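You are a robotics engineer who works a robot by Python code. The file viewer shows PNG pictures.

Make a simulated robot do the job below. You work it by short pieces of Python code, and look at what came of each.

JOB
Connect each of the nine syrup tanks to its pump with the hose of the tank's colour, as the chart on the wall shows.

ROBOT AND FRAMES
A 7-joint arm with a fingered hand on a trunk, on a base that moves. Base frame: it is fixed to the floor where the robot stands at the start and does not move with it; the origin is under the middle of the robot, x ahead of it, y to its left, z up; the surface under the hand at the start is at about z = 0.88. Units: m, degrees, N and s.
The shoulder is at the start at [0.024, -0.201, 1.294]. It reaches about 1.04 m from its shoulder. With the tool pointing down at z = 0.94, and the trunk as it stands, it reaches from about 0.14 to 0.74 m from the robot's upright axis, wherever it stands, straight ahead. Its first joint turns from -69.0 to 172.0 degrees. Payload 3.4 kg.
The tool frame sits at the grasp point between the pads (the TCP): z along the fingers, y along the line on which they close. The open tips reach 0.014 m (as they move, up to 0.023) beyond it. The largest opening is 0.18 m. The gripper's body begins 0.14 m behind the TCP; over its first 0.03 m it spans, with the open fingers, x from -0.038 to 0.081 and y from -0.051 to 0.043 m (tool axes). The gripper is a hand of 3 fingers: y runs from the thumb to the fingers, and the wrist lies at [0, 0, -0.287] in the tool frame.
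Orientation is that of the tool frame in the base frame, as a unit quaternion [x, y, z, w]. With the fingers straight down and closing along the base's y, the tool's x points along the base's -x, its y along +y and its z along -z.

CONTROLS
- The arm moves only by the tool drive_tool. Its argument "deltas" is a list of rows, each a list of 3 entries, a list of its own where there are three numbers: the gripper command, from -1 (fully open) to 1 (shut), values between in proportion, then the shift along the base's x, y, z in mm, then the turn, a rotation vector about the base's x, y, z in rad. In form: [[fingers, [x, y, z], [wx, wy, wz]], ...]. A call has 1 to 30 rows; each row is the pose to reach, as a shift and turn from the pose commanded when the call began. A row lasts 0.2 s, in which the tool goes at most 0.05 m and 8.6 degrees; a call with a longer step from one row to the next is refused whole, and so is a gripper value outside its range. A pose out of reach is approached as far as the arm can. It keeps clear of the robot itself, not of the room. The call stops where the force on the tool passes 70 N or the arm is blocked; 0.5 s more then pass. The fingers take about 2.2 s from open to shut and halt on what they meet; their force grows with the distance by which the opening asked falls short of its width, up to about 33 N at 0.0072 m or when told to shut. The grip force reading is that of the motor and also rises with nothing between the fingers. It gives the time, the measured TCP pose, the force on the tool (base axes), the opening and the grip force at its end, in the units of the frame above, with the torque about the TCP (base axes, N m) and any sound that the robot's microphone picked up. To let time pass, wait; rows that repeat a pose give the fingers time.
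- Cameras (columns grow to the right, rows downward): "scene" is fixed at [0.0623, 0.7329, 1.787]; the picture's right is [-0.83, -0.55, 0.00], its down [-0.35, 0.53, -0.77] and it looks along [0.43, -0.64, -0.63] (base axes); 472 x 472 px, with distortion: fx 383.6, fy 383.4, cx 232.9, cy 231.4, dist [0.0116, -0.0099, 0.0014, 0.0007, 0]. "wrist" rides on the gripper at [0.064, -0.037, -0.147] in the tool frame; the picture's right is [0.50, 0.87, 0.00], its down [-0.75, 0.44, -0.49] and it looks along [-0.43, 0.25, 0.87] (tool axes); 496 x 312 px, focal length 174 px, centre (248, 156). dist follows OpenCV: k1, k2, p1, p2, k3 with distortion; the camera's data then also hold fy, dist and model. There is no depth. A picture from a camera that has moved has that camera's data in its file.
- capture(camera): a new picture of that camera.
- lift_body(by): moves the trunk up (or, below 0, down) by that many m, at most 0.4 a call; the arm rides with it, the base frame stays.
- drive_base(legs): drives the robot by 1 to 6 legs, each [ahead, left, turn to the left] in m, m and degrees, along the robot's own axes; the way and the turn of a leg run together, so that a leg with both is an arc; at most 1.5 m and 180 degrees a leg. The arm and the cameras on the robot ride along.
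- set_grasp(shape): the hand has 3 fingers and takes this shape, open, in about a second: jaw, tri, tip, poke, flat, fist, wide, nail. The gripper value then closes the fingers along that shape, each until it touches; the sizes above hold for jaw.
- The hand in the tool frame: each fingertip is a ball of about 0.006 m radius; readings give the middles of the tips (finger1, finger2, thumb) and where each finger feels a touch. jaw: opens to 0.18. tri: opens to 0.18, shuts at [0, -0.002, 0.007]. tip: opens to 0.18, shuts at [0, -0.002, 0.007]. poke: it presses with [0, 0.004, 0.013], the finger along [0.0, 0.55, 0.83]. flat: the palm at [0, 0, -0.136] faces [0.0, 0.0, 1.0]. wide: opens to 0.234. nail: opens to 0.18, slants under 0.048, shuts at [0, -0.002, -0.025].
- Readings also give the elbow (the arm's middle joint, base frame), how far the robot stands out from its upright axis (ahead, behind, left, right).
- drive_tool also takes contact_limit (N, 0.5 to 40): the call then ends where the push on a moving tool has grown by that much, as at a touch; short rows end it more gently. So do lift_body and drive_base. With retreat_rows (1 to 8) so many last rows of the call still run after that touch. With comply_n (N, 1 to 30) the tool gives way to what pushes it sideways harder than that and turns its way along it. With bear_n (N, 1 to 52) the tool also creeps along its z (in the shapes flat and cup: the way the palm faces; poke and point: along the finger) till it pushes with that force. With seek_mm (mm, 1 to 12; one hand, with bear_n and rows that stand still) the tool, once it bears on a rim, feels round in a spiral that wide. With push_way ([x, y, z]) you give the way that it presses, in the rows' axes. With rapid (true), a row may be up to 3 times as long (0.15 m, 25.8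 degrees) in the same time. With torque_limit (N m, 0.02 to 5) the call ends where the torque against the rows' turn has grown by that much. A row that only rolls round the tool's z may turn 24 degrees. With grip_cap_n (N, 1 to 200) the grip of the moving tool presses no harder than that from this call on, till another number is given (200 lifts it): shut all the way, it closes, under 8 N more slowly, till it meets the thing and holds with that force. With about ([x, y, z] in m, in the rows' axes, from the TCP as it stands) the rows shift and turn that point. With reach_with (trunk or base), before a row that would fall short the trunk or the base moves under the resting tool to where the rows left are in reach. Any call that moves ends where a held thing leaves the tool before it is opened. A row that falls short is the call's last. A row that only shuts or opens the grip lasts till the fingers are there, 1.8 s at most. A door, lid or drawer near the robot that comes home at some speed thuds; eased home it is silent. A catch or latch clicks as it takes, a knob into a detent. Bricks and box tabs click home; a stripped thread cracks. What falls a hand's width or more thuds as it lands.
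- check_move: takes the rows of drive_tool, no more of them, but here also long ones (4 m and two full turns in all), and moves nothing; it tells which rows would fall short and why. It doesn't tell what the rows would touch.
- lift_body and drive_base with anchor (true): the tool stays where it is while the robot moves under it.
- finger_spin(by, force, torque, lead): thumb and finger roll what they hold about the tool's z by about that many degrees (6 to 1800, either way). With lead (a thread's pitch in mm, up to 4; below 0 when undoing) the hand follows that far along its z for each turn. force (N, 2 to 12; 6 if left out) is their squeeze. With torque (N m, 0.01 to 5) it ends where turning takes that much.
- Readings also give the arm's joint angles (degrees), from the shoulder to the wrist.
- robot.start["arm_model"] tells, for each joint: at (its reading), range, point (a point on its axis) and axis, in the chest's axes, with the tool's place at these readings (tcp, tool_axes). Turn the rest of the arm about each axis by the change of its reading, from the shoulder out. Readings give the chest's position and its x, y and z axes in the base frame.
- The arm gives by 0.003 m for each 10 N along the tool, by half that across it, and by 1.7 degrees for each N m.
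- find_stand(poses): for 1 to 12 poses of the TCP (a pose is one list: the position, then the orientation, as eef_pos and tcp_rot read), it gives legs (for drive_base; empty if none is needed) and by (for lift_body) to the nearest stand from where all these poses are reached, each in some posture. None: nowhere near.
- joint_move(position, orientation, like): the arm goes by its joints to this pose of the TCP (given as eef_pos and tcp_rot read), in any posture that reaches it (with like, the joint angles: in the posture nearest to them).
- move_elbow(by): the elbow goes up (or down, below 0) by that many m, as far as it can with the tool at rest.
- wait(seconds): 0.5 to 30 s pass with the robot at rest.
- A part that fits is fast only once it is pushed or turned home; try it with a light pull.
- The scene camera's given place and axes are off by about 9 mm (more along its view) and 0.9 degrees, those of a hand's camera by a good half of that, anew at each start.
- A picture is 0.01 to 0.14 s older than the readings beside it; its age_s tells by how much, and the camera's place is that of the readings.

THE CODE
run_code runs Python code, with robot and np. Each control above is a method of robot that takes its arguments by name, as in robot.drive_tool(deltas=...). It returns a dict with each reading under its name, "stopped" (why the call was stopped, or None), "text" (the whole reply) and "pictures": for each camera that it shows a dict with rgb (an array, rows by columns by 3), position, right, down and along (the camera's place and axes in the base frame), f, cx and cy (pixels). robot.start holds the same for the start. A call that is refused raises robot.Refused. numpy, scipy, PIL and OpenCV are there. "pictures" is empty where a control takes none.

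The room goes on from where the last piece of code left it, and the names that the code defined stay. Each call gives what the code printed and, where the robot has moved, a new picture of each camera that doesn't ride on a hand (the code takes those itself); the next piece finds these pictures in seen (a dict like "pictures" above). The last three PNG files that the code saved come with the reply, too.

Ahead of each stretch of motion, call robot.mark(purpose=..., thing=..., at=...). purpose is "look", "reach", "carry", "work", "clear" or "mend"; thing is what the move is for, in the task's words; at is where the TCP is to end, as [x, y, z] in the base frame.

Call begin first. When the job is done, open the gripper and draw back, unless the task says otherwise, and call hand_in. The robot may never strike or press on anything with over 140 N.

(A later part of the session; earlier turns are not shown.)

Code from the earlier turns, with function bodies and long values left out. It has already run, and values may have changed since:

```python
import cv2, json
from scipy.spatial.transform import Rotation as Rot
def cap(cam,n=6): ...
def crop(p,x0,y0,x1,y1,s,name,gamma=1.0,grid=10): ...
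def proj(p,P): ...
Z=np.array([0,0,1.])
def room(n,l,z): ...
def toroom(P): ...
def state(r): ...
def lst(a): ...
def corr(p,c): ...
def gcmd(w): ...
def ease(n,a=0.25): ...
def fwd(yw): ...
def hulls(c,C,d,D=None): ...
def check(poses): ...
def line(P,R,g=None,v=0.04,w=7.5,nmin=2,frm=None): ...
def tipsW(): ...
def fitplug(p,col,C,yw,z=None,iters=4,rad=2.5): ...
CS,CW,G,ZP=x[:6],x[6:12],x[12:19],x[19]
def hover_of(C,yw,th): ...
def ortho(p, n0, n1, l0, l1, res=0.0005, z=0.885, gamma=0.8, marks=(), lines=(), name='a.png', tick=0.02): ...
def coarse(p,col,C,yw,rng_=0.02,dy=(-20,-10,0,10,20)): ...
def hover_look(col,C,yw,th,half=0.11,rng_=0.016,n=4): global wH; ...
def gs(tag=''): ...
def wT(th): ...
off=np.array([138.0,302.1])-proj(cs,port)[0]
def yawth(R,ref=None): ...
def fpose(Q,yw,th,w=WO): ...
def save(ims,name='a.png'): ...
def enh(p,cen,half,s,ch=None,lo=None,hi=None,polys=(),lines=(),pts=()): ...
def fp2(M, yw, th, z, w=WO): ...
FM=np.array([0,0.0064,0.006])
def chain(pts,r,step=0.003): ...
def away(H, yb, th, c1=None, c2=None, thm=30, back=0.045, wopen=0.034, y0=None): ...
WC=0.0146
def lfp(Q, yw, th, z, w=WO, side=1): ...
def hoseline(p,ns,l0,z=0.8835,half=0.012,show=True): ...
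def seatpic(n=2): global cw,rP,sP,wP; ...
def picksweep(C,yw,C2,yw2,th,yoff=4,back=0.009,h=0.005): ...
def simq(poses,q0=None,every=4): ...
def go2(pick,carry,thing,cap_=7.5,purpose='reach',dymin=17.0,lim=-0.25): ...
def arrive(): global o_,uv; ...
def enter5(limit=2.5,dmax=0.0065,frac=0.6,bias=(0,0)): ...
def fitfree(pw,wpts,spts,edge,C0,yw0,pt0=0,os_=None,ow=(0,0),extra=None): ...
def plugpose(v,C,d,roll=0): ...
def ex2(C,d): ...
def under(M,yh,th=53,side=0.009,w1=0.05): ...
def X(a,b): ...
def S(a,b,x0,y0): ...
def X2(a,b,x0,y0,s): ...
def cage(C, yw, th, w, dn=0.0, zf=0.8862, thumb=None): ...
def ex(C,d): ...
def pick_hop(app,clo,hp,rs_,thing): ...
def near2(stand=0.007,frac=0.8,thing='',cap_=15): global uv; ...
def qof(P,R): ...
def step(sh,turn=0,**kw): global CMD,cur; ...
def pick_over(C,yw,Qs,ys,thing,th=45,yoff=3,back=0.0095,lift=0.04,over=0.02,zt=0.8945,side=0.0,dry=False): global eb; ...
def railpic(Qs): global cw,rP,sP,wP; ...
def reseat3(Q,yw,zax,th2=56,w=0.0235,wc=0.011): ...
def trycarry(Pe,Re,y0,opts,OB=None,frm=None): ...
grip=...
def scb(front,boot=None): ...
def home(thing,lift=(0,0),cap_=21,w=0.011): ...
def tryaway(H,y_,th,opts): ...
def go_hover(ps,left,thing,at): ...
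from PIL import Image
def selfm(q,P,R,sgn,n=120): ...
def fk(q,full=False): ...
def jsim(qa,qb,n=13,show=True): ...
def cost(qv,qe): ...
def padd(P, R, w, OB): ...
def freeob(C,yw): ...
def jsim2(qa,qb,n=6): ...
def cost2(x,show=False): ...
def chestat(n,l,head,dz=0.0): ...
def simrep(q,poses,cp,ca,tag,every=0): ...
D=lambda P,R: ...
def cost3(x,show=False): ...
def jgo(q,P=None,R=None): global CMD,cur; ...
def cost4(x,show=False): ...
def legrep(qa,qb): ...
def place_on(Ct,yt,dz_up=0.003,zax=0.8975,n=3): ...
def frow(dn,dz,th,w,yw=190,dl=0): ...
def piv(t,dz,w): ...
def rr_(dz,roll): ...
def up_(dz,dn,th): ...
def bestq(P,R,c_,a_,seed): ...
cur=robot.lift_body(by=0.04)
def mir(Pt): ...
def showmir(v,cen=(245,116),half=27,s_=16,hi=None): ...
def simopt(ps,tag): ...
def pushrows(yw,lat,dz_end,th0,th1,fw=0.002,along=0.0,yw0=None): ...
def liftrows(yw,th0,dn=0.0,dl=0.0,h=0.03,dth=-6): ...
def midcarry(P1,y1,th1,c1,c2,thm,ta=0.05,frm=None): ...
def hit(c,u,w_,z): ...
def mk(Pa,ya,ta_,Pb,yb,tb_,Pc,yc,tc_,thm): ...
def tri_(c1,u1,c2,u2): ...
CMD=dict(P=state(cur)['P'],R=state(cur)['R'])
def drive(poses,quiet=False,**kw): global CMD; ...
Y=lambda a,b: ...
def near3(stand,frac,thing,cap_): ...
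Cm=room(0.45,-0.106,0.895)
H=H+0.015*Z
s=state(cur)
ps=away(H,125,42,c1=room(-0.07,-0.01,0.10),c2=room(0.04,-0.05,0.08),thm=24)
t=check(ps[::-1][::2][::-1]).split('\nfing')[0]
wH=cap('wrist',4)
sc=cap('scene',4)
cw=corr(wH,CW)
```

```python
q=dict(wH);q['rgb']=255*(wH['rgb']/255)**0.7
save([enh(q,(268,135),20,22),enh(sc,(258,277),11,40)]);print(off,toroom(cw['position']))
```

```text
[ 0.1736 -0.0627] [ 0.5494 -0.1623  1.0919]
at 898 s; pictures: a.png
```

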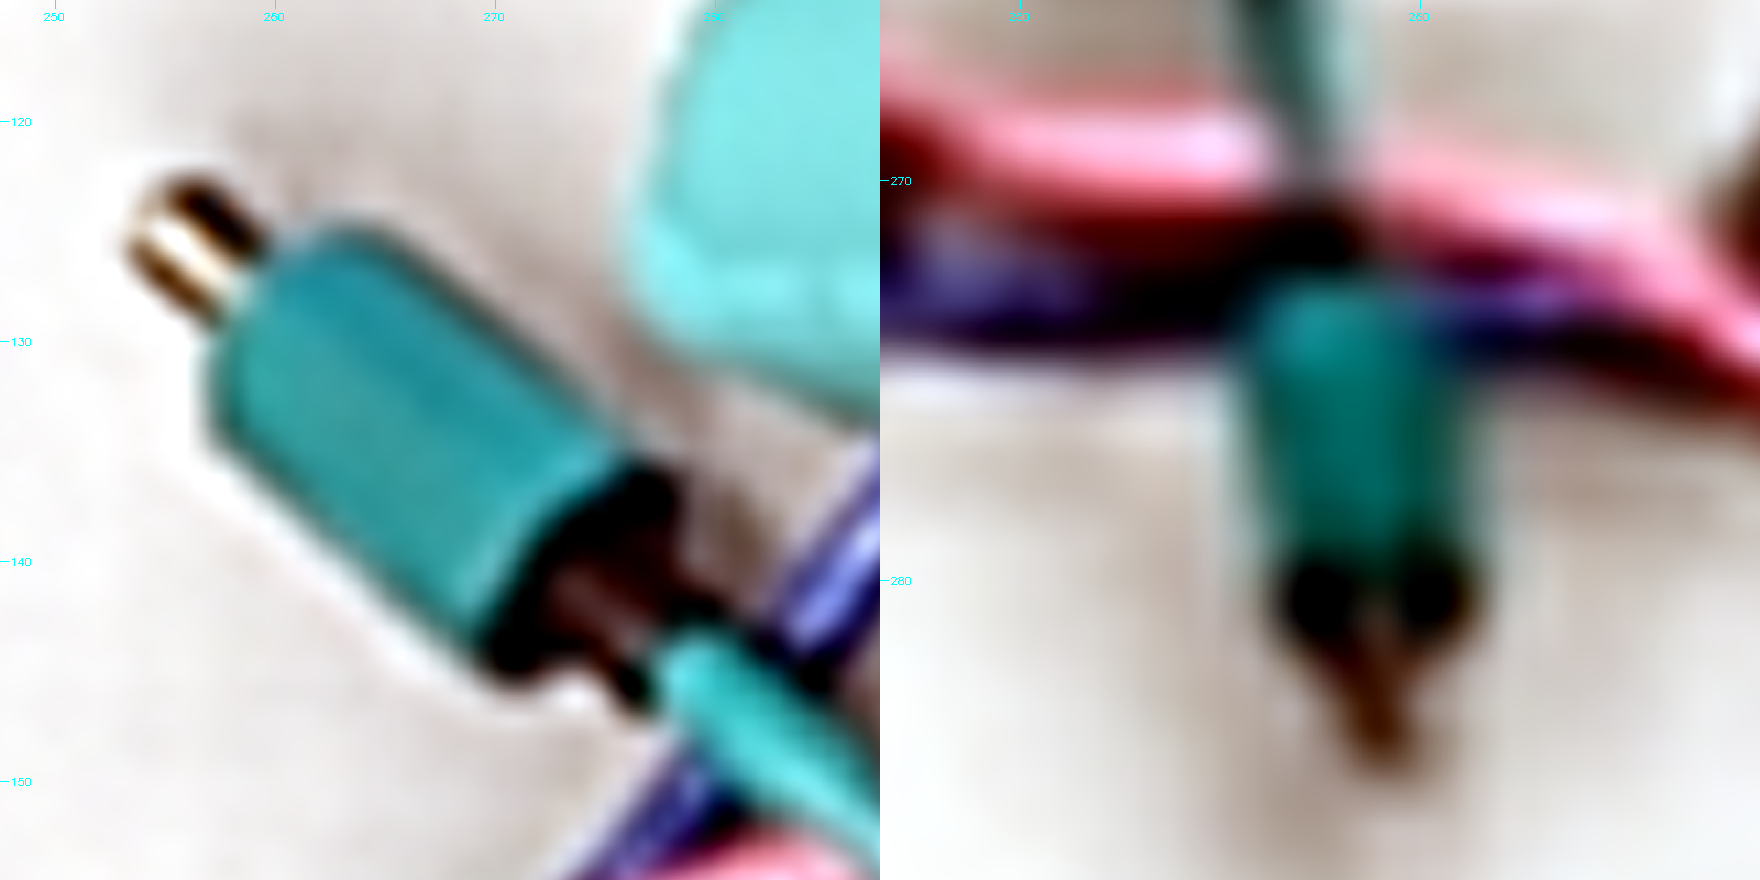

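```python
pw_=fitplug(wH,'p',room(0.300,-0.134,0.888),190);ps_=fitplug(sc,'p',room(0.302,-0.134,0.888),190,rad=1.5);print(toroom(pw_[0]).round(4),pw_[1:3],toroom(ps_[0]).round(4),ps_[1:3])
hb=hoseline(wH,[0.50,0.52,0.54],[-0.10,-0.09,-0.075]);hb2=hoseline(sc,[0.50,0.52,0.54],[-0.10,-0.09,-0.075],half=0.014)
W_=lambda a,b:(248+a/22-0.5,115+b/22-0.5);S_=lambda a,b:(247+(a-880)/40-0.5,266+b/40-0.5)
edge=[W_(*e) for e in[(400,243),(480,305),(560,375),(625,440),(215,440),(300,505),(400,585),(470,650),(200,400),(350,222),(682,490),(510,685)]]
Cm,dm=fitfree(wH,{0.0259:W_(180,228),-0.0124:W_(582,572),-0.0204:W_(682,660)},{0.0259:S_(1385,745),0.0124:S_(1375,595)},edge,room(0.45,-0.106,0.895),125,-15,os_=np.array([0,0.]))
```

```text
[ 0.2973 -0.1364  0.8881] (np.float64(186.4686287413675), 29) [ 0.3026 -0.136   0.8881] (np.float64(178.75304557333467), 18)
[[ 0.5    -0.1035  0.0129  0.1394]
 [ 0.52   -0.1016  0.0009  0.0882]
 [ 0.54   -0.075   0.024   0.1255]]
[[ 0.5    -0.1     0.0279  0.0528]
 [ 0.52   -0.09    0.0279  0.039 ]
 [ 0.54   -0.075   0.0279  0.0456]]
C [ 0.4501 -0.107   0.8897] yaw 127.7 pitch -5.6 d [-0.482  0.871 -0.097] sd [0.7 0.4 1.3 1.2 2.6] 
res [-0.3 -0.8  0.   0.2 -0.5 -0.3  1.9 -0.5  1.5  0.2 -0.9 -0.5 -0.7 -1.4  0.3 -0.5 -1.3 -1.3  0.5  0.1 -0.5 -0.3] 
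tip [ 0.4377 -0.0844  0.8872]
at 898 s; pictures: a.png
```

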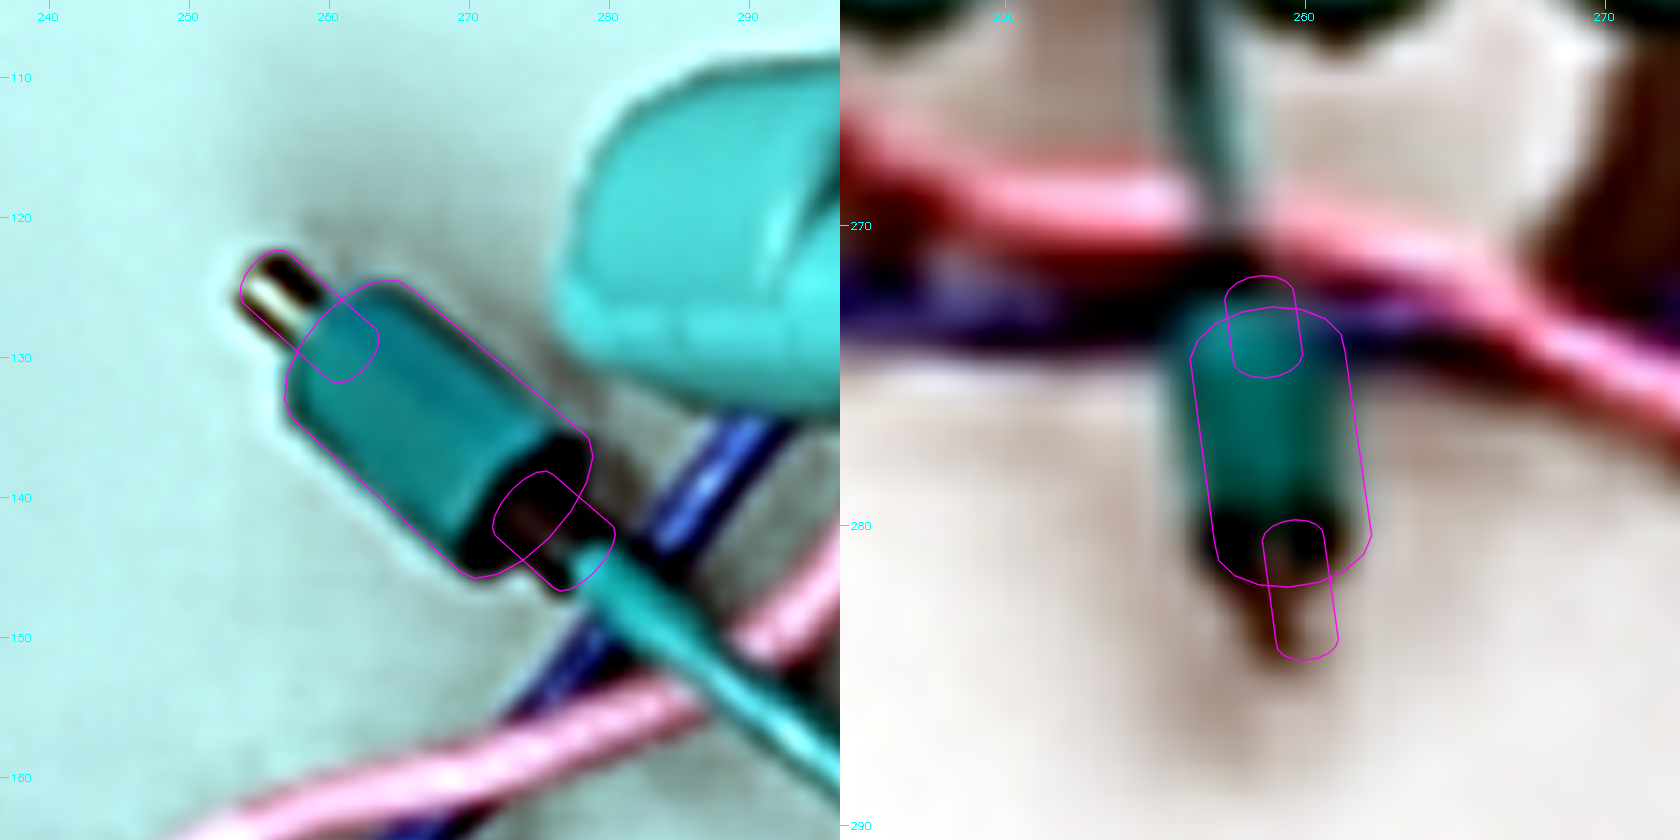

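```python
import inspect, time
wH=cap('wrist',4); sH=cap('scene',4)
o1=ortho(wH,0.26,0.60,-0.33,0.13,res=0.0005,name=None)
Image.fromarray(o1).save('a.png')
Image.fromarray(cv2.resize(np.clip(wH['rgb'],0,255).astype(np.uint8),None,fx=3,fy=3,interpolation=cv2.INTER_CUBIC)).save('b.png')
Image.fromarray(cv2.resize(np.clip(sH['rgb'],0,255).astype(np.uint8),None,fx=3,fy=3,interpolation=cv2.INTER_CUBIC)).save('c.png')
```

```text
at 898 s; pictures: a.png, b.png, c.png
```

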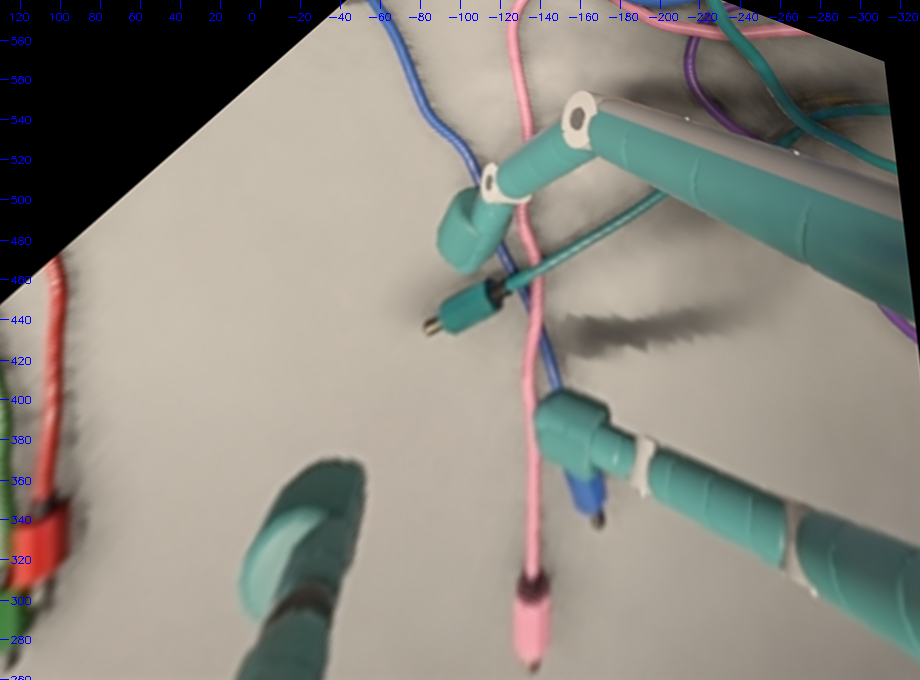

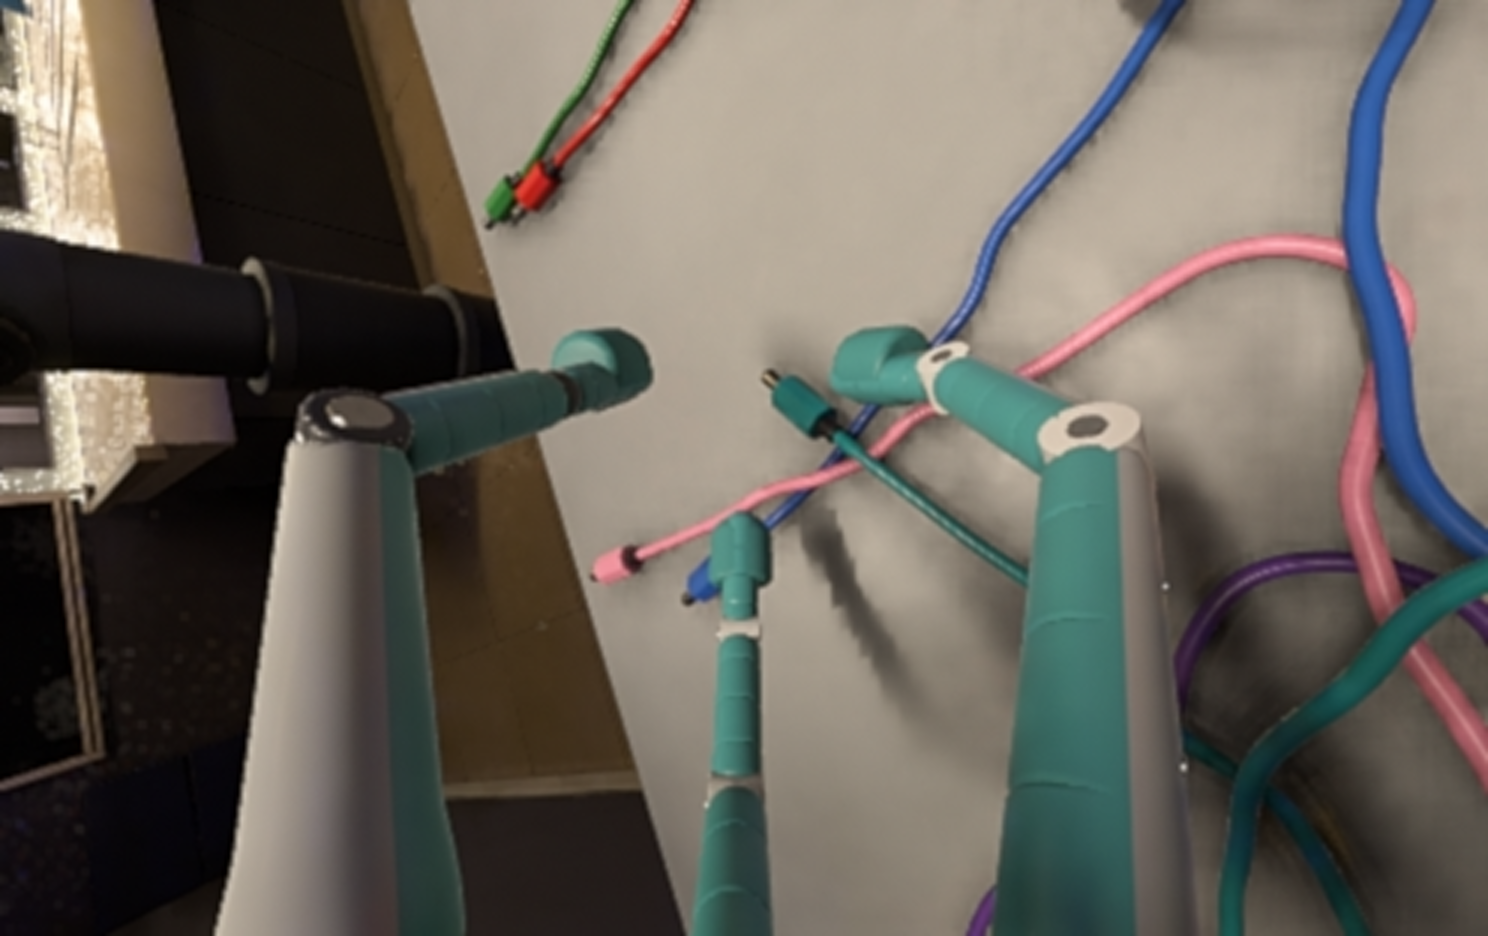

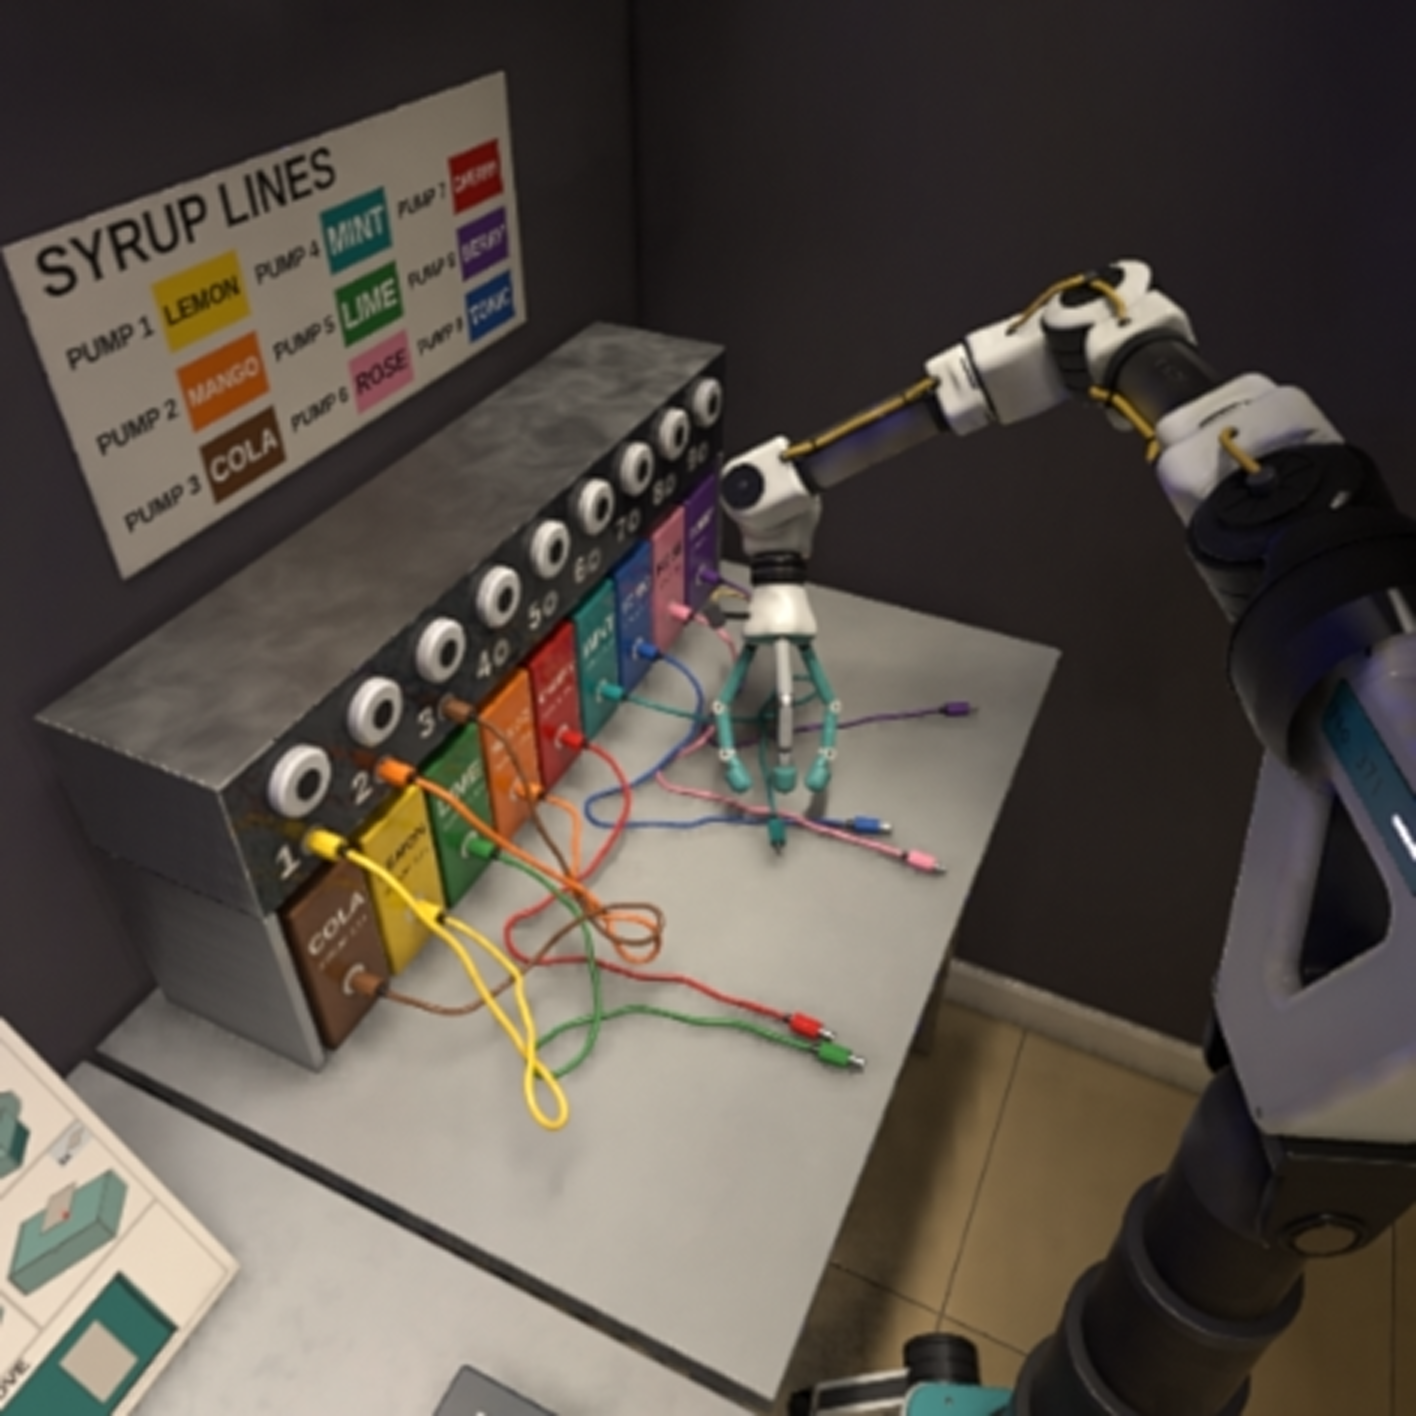

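```python
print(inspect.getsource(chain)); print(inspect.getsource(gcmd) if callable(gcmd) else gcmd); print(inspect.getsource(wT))
print(toroom(Cm),dm, WC, FM)
cwH=corr(wH,CW)
def opt(n,l,z0=0.885,z=0.8835):
    # point seen at (n,l) in an ortho picture made for height z0, really at height z
    P=room(n,l,z0);o=cwH['position'];return o+(P-o)*((z-o[2])/(z0-o[2]))
blue=chain([opt(*p) for p in [(0.545,-0.084),(0.525,-0.100),(0.51,-0.108),(0.475,-0.122),(0.45,-0.133),(0.43,-0.142),(0.405,-0.150)]],0.0035)
pink=chain([opt(n,l,z=z) for n,l,z in [(0.55,-0.131,0.884),(0.50,-0.131,0.885),(0.47,-0.137,0.888),(0.44,-0.138,0.8905),(0.42,-0.134,0.888),(0.38,-0.136,0.885)]],0.0035)
OBm=np.vstack([blue,pink])
def padd2(P,R,w,OB):
    M=np.diag([-1,1,1.]);return padd(P,R,w,OB),padd(P,R@M,w,OB)
for th in(30,35,40,45):
  for back in(-0.004,0.0,0.004,0.008):
    out=[]
    for z in(0.8875,0.890):
        P,R,g=fp2(Cm-back*fwd(128),126,th,z,0.026);out.append(np.round(np.array(padd2(P,R,0.026,OBm))*1e3,1))
    print(th,back,out)
save([enh(wH,proj(cwH,Cm)[0],45,10,polys=hulls(cwH,Cm,dm)),ortho(wH,0.40,0.52,-0.18,-0.05,res=0.00015,z=0.888,name=None,tick=0.01)],'a.png')
```

```text
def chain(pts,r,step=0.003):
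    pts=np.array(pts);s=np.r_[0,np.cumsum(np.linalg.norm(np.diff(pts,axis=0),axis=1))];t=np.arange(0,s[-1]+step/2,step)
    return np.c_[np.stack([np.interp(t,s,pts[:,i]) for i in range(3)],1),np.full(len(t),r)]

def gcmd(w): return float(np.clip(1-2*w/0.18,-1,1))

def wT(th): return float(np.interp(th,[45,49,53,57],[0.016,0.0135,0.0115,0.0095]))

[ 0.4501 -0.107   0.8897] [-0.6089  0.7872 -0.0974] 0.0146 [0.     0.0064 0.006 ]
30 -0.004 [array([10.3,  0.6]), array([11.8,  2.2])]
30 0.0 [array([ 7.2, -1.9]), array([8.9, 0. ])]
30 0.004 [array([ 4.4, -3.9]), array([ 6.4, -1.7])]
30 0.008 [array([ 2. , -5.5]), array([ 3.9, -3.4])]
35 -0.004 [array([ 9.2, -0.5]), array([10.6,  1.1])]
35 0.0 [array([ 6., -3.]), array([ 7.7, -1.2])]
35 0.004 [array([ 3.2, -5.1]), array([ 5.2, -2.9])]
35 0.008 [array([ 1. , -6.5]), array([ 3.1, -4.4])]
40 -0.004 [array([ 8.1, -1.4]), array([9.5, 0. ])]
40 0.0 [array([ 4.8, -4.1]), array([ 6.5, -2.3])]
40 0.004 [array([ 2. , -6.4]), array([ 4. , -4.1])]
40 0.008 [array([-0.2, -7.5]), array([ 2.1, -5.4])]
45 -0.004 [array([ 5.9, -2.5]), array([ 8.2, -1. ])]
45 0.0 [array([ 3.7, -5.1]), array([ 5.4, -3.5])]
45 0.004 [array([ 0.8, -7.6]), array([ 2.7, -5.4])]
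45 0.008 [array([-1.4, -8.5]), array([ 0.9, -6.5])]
at 898 s; pictures: a.png
```

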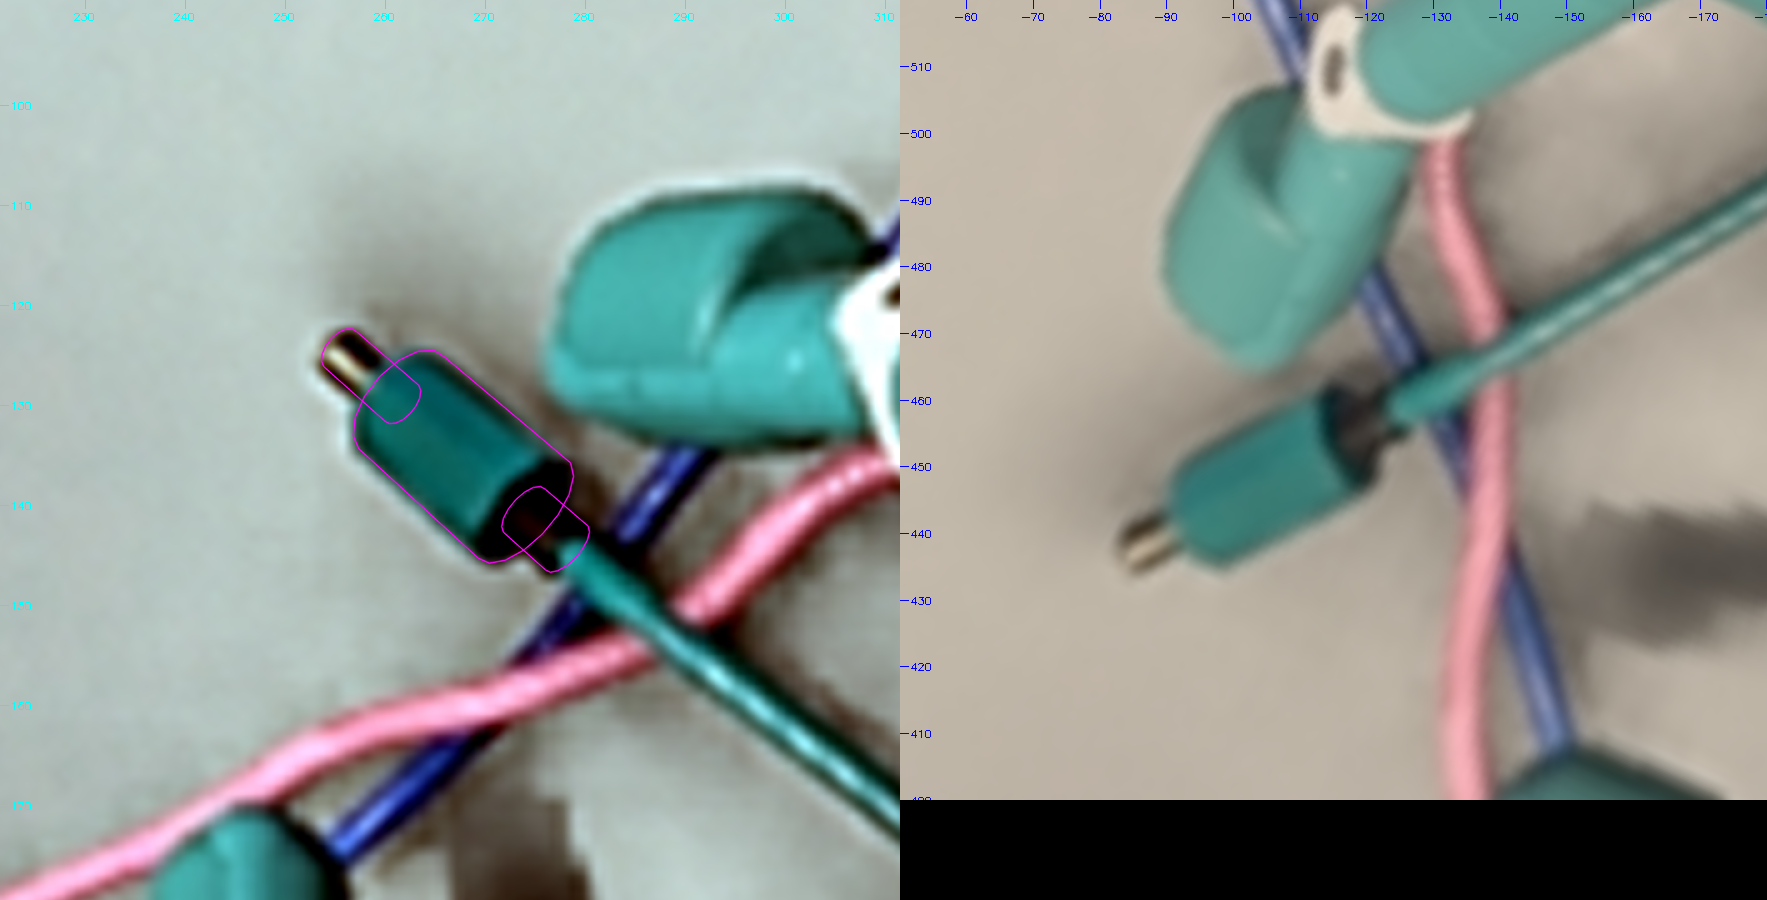

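```python
e_=state(cur)['P']-CMD['P'];e_[2]=0;eb=0.6*e_;print(e_)
M0=Cm+0.003*fwd(128)-eb
P1,R1,g1=fp2(M0,127,35,0.8905,0.029)
P0=CMD['P'].copy();rv=Rot.from_matrix(R1@CMD['R'].T).as_rotvec();D=P1-P0
app=[(P0+D*np.array([min(1,t*1.35),min(1,t*1.35),t**1.1]),Rot.from_rotvec(rv*min(1,t*1.3)).as_matrix()@CMD['R'],gcmd(0.066+(0.029-0.066)*min(1,t*1.6))) for t in ease(7)]
P2,R2,g2=fp2(M0,127,35,0.8905,0.018);g2=gcmd(0.0155)
clo=[(P2,R2,g2),(P2,R2,g2),(P2,R2,g2)]
M1=M0+0.042*fwd(133)
dr=[]
for t in ease(5):
    P,R,g=fp2(M0+(M1-M0)*t,127+8*t,35,0.8905-0.002*t,0.018);dr.append((P,R,g2))
print(check(app+clo+dr)[:200])
robot.mark(purpose='reach',thing='free plug of the mint hose',at=lst(P2))
r=drive(app+clo,grip_cap_n=4);gs('pinched')
if not r['stopped']:
    robot.mark(purpose='carry',thing='mint plug, drawn off the other hoses',at=lst(dr[-1][0]))
    r=drive(dr);gs('dragged')
wH=cap('wrist',2);q=toroom(M1)
save([enh(wH,(245,138),40,11),ortho(wH,q[0]-0.07,q[0]+0.09,q[1]-0.10,q[1]+0.06,res=0.0002,z=0.888,name=None,tick=0.01)],'a.png')
```

```text
[-0.0004 -0.0008  0.    ]
every row is in reach
fingertips at the last pose, as now bent (base frame): [[0.462, 0.013, 0.882], [0.414, -0.035, 0.882], [0.404, 0.023, 0.916]]
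t=900.6 room [ 0.4479 -0.101   0.9015] err [0.  0.8 0.8] F [ 0.4  0.4 -0.6] w 0.0169 gf 3.8 q [ 48  88 -84  98 124 -59  72] elb [ 0.26 -0.32  1.38]  
      touch [[0.0076, 0.0051, 0.0066], [-0.0081, 0.0046, 0.0073], [0.0002, -0.0051, 0.007]] tips [[0.0132, 0.0052, 0.0071], [-0.013, 0.0055, 0.0067], [-0.0007, -0.0103, 0.0059]]
   pinched F y 5.3 halfx 13.1  T y -10.3  dy 15.7 dz -1.0 gf 3.8 touch [True, True, True]  W [0.8927 0.8929 0.9026]
t=902.5 room [ 0.4253 -0.0672  0.8984] err [ 1.3  0.1 -0.3] F [ 0.6 -0.7  1.4] w 0.0166 gf 4.0 q [ 48  86 -84 103 119 -60  73] elb [ 0.27 -0.31  1.38]  
      touch [[0.0083, 0.0053, 0.0067], [-0.0078, 0.0052, 0.0075], [0.0003, -0.0052, 0.0065]] tips [[0.0132, 0.0052, 0.0071], [-0.013, 0.0055, 0.0067], [-0.0007, -0.0103, 0.0059]]
   dragged F y 5.3 halfx 13.1  T y -10.3  dy 15.7 dz -1.0 gf 4.0 touch [True, True, True]  W [0.8896 0.8898 0.8995]
at 903 s; pictures: scene, a.png
```

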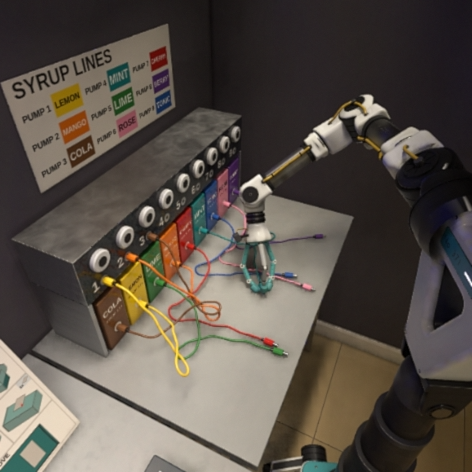

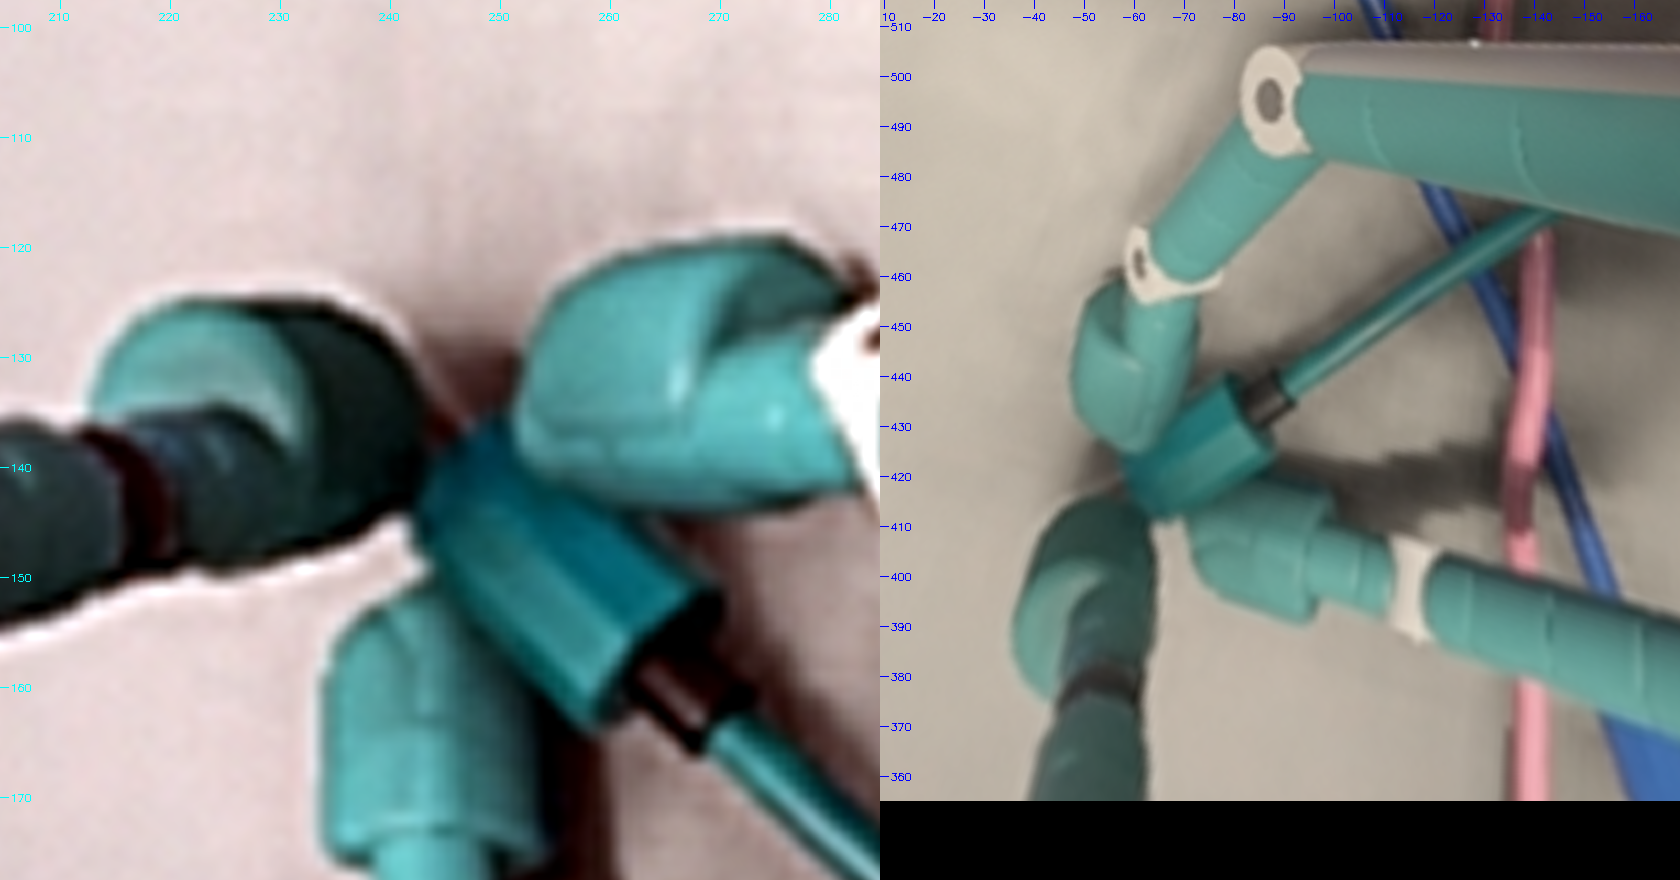

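```python
T=tipsW();Mf=T[:2].mean(0);print(toroom(Mf))
P,R,g=fp2(Mf-0.009*fwd(134)-eb,134,45,0.8935,0.031)
ps=[(CMD['P'].copy(),CMD['R'],gcmd(0.030))]+line(P,R,g,w=5,nmin=3)
robot.mark(purpose='reach',thing='free plug of the mint hose',at=lst(P))
r=drive(ps);gs('open')
a=hover_look('m',np.r_[(Mf-0.002*fwd(134))[:2],0.888],134,45,half=0.08)
b=fitplug(wH,'p',*coarse(wH,'p',room(0.299,-0.135,0.888),189,0.012));print(toroom(b[0]),b[1:3])
save([b[3],ortho(wH,0.26,0.46,-0.22,-0.02,res=0.0004,z=0.888,name=None,lines=[(b[0]-0.05*fwd(b[1]),b[0]+0.03*fwd(b[1]))])],'b.png')
```

```text
[ 0.4256 -0.0674  0.8897]
t=904.8 room [ 0.4303 -0.0715  0.9054] err [ 0.8  0.5 -0.8] F [ 0.1 -0.6  0. ] w 0.0294 gf 0.0 q [ 54  82 -90  90 133 -68  61] elb [ 0.29 -0.3   1.36]  
   open F y 10.0 halfx 17.9  T y -20.3  dy 30.3 dz 1.2 gf 0.0 touch []  W [0.8931 0.8934 0.9138]
(array([ 0.4331, -0.0044,  0.8881]), np.float64(128.3940659267522), 38) [ 0.4274 -0.0702  0.8881]
[ 0.2968 -0.137   0.8881] (np.float64(188.60675167785078), 33)
at 905 s; pictures: scene, a.png, b.png
```

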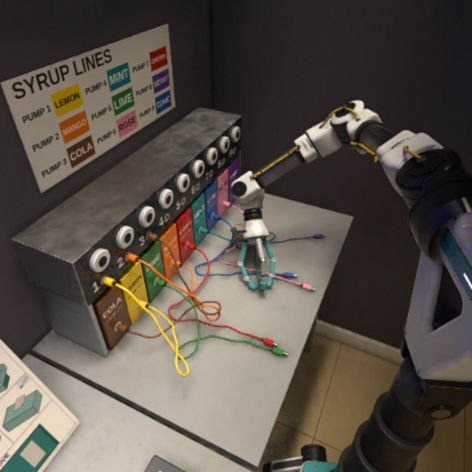

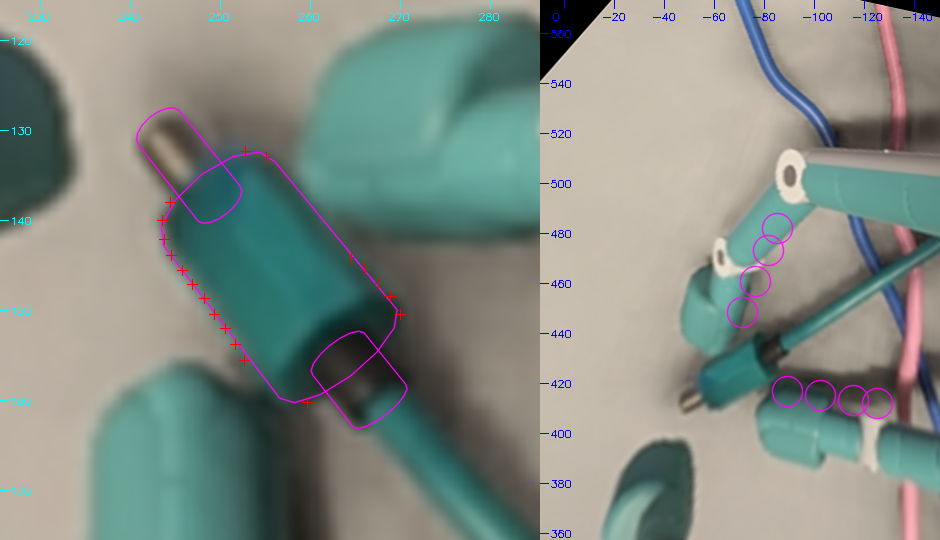

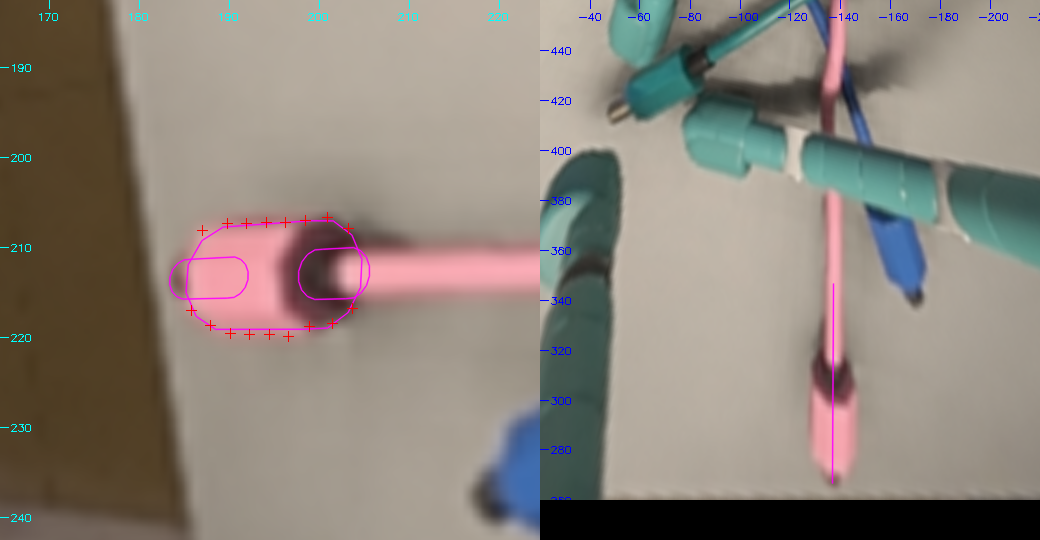

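```python
Cm=a[0];ym=a[1];Cp,yp=b[0],b[1]
Qs=Cp-0.010*fwd(yp)
hp=pick_over(Cm,ym+1,Qs,yp,'free plug of the mint hose',th=45,yoff=1,back=0.008,lift=0.04,over=0.002,zt=0.9055,dry=True)
print([ (toroom(P).round(3),round(yawth(R,200)[0])) for P,R,g in hp][::2])
pick_over(Cm,ym+1,Qs,yp,'free plug of the mint hose',th=45,yoff=1,back=0.008,lift=0.04,over=0.002,zt=0.9055)
```

```text
15 0.092 every row is in reach
[(array([ 0.43 , -0.077,  0.894]), 130), (array([ 0.422, -0.081,  0.906]), 130), (array([ 0.4  , -0.092,  0.921]), 143), (array([ 0.372, -0.106,  0.929]), 158), (array([ 0.344, -0.12 ,  0.931]), 173), (array([ 0.321, -0.131,  0.928]), 188), (array([ 0.309, -0.137,  0.92 ]), 189), (array([ 0.307, -0.137,  0.915]), 189)]
15 0.092 every row is in reach
t=907.4 room [ 0.4296 -0.077   0.8939] err [-0.8 -0.5  1.7] F [ 0.4 -0.3  7.5] w 0.0235 gf 7.5 q [ 52  82 -90  88 136 -66  60] elb [ 0.28 -0.3   1.36]  
      touch [[0.0074, 0.005, 0.0065], [-0.0096, 0.0046, 0.0072], [-0.0001, -0.0118, 0.008]] tips [[0.0107, 0.0047, 0.0057], [-0.0133, 0.0042, 0.0052], [0.0005, -0.0152, 0.0064]]
   closed F y 4.5 halfx 12.0  T y -15.2  dy 19.6 dz 1.0 gf 7.5 touch [True, True, True]  W [0.8865 0.8873 0.9003]
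contact z [-2.2 -2.4  8.7]
t=911.0 room [ 0.3078 -0.1378  0.9147] err [ 0.4 -0.5 -0.6] F [ 1.2 -0.4  0.1] w 0.0201 gf 7.6 q [ 51  78 -90 102 109 -92  40] elb [ 0.3  -0.29  1.35]  
      touch [[0.0071, 0.0065, 0.0061], [-0.0105, 0.006, 0.0058], [0.0001, -0.0068, 0.0086]] tips [[0.0111, 0.0061, 0.006], [-0.014, 0.0058, 0.0054], [0.0001, -0.0109, 0.0062]]
   on hose F y 6.0 halfx 12.6  T y -10.9  dy 16.9 dz 0.5 gf 7.6 touch [True, True, True]  W [0.9062 0.9068 0.9193]
[17.8 18.4 26.6]
finger mid [ 0.3071 -0.1393  0.9065]
at 912 s; pictures: scene, a.png
```

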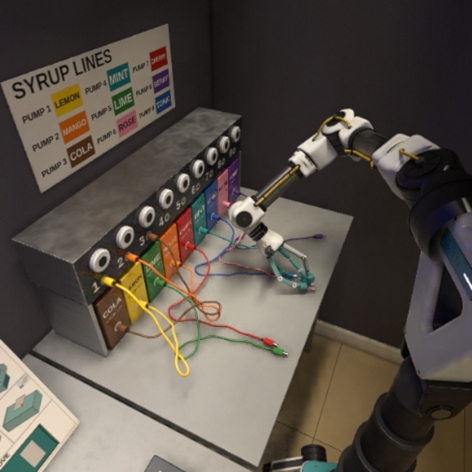

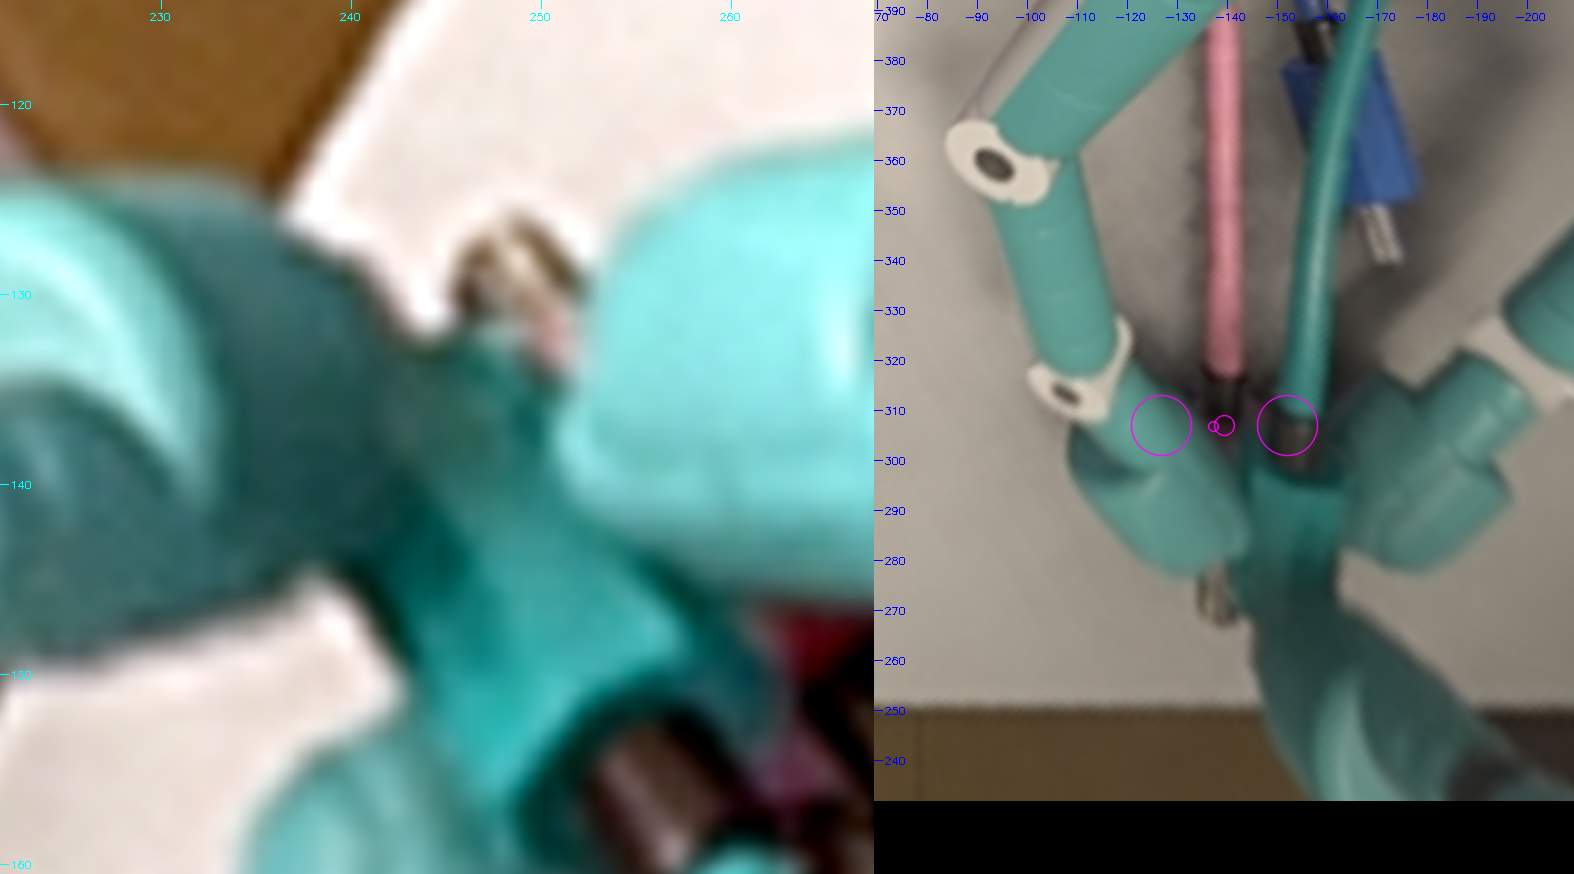

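```python
robot.mark(purpose='work',thing='mint plug, seated deeper in the fingers',at=lst(CMD['P']-0.012*Z))
r=drive(pushrows(189,0.0018,-0.0168,51,64),grip_cap_n=3,contact_limit=14);gs('pushed')
t=np.array(cur['fingertips']);hx=(t[0,0]-t[1,0])/2
railpic(Qs)
```

```text
t=913.3 room [ 0.3094 -0.136   0.9026] err [ 2.1 -0.4  4.5] F [ 2.3 -0.3 11.8] w 0.0253 gf 3.3 q [  50   67  -93   85  116 -102   34] elb [ 0.34 -0.24  1.3 ]  
      touch [[0.0068, 0.0076, 0.0074], [-0.036, 0.0248, -0.0252], [0.0004, -0.017, 0.0083]] tips [[0.0107, 0.0041, 0.006], [-0.013, 0.0042, 0.0047], [-0.0002, -0.0197, 0.0064]]
   pushed F y 4.2 halfx 11.8  T y -19.7  dy 23.9 dz 1.1 gf 3.3 touch [True, True, True]  W [0.8963 0.8968 0.9175]
finger mid [ 0.3064 -0.1371  0.8965]
at 914 s; pictures: scene, a.png
```

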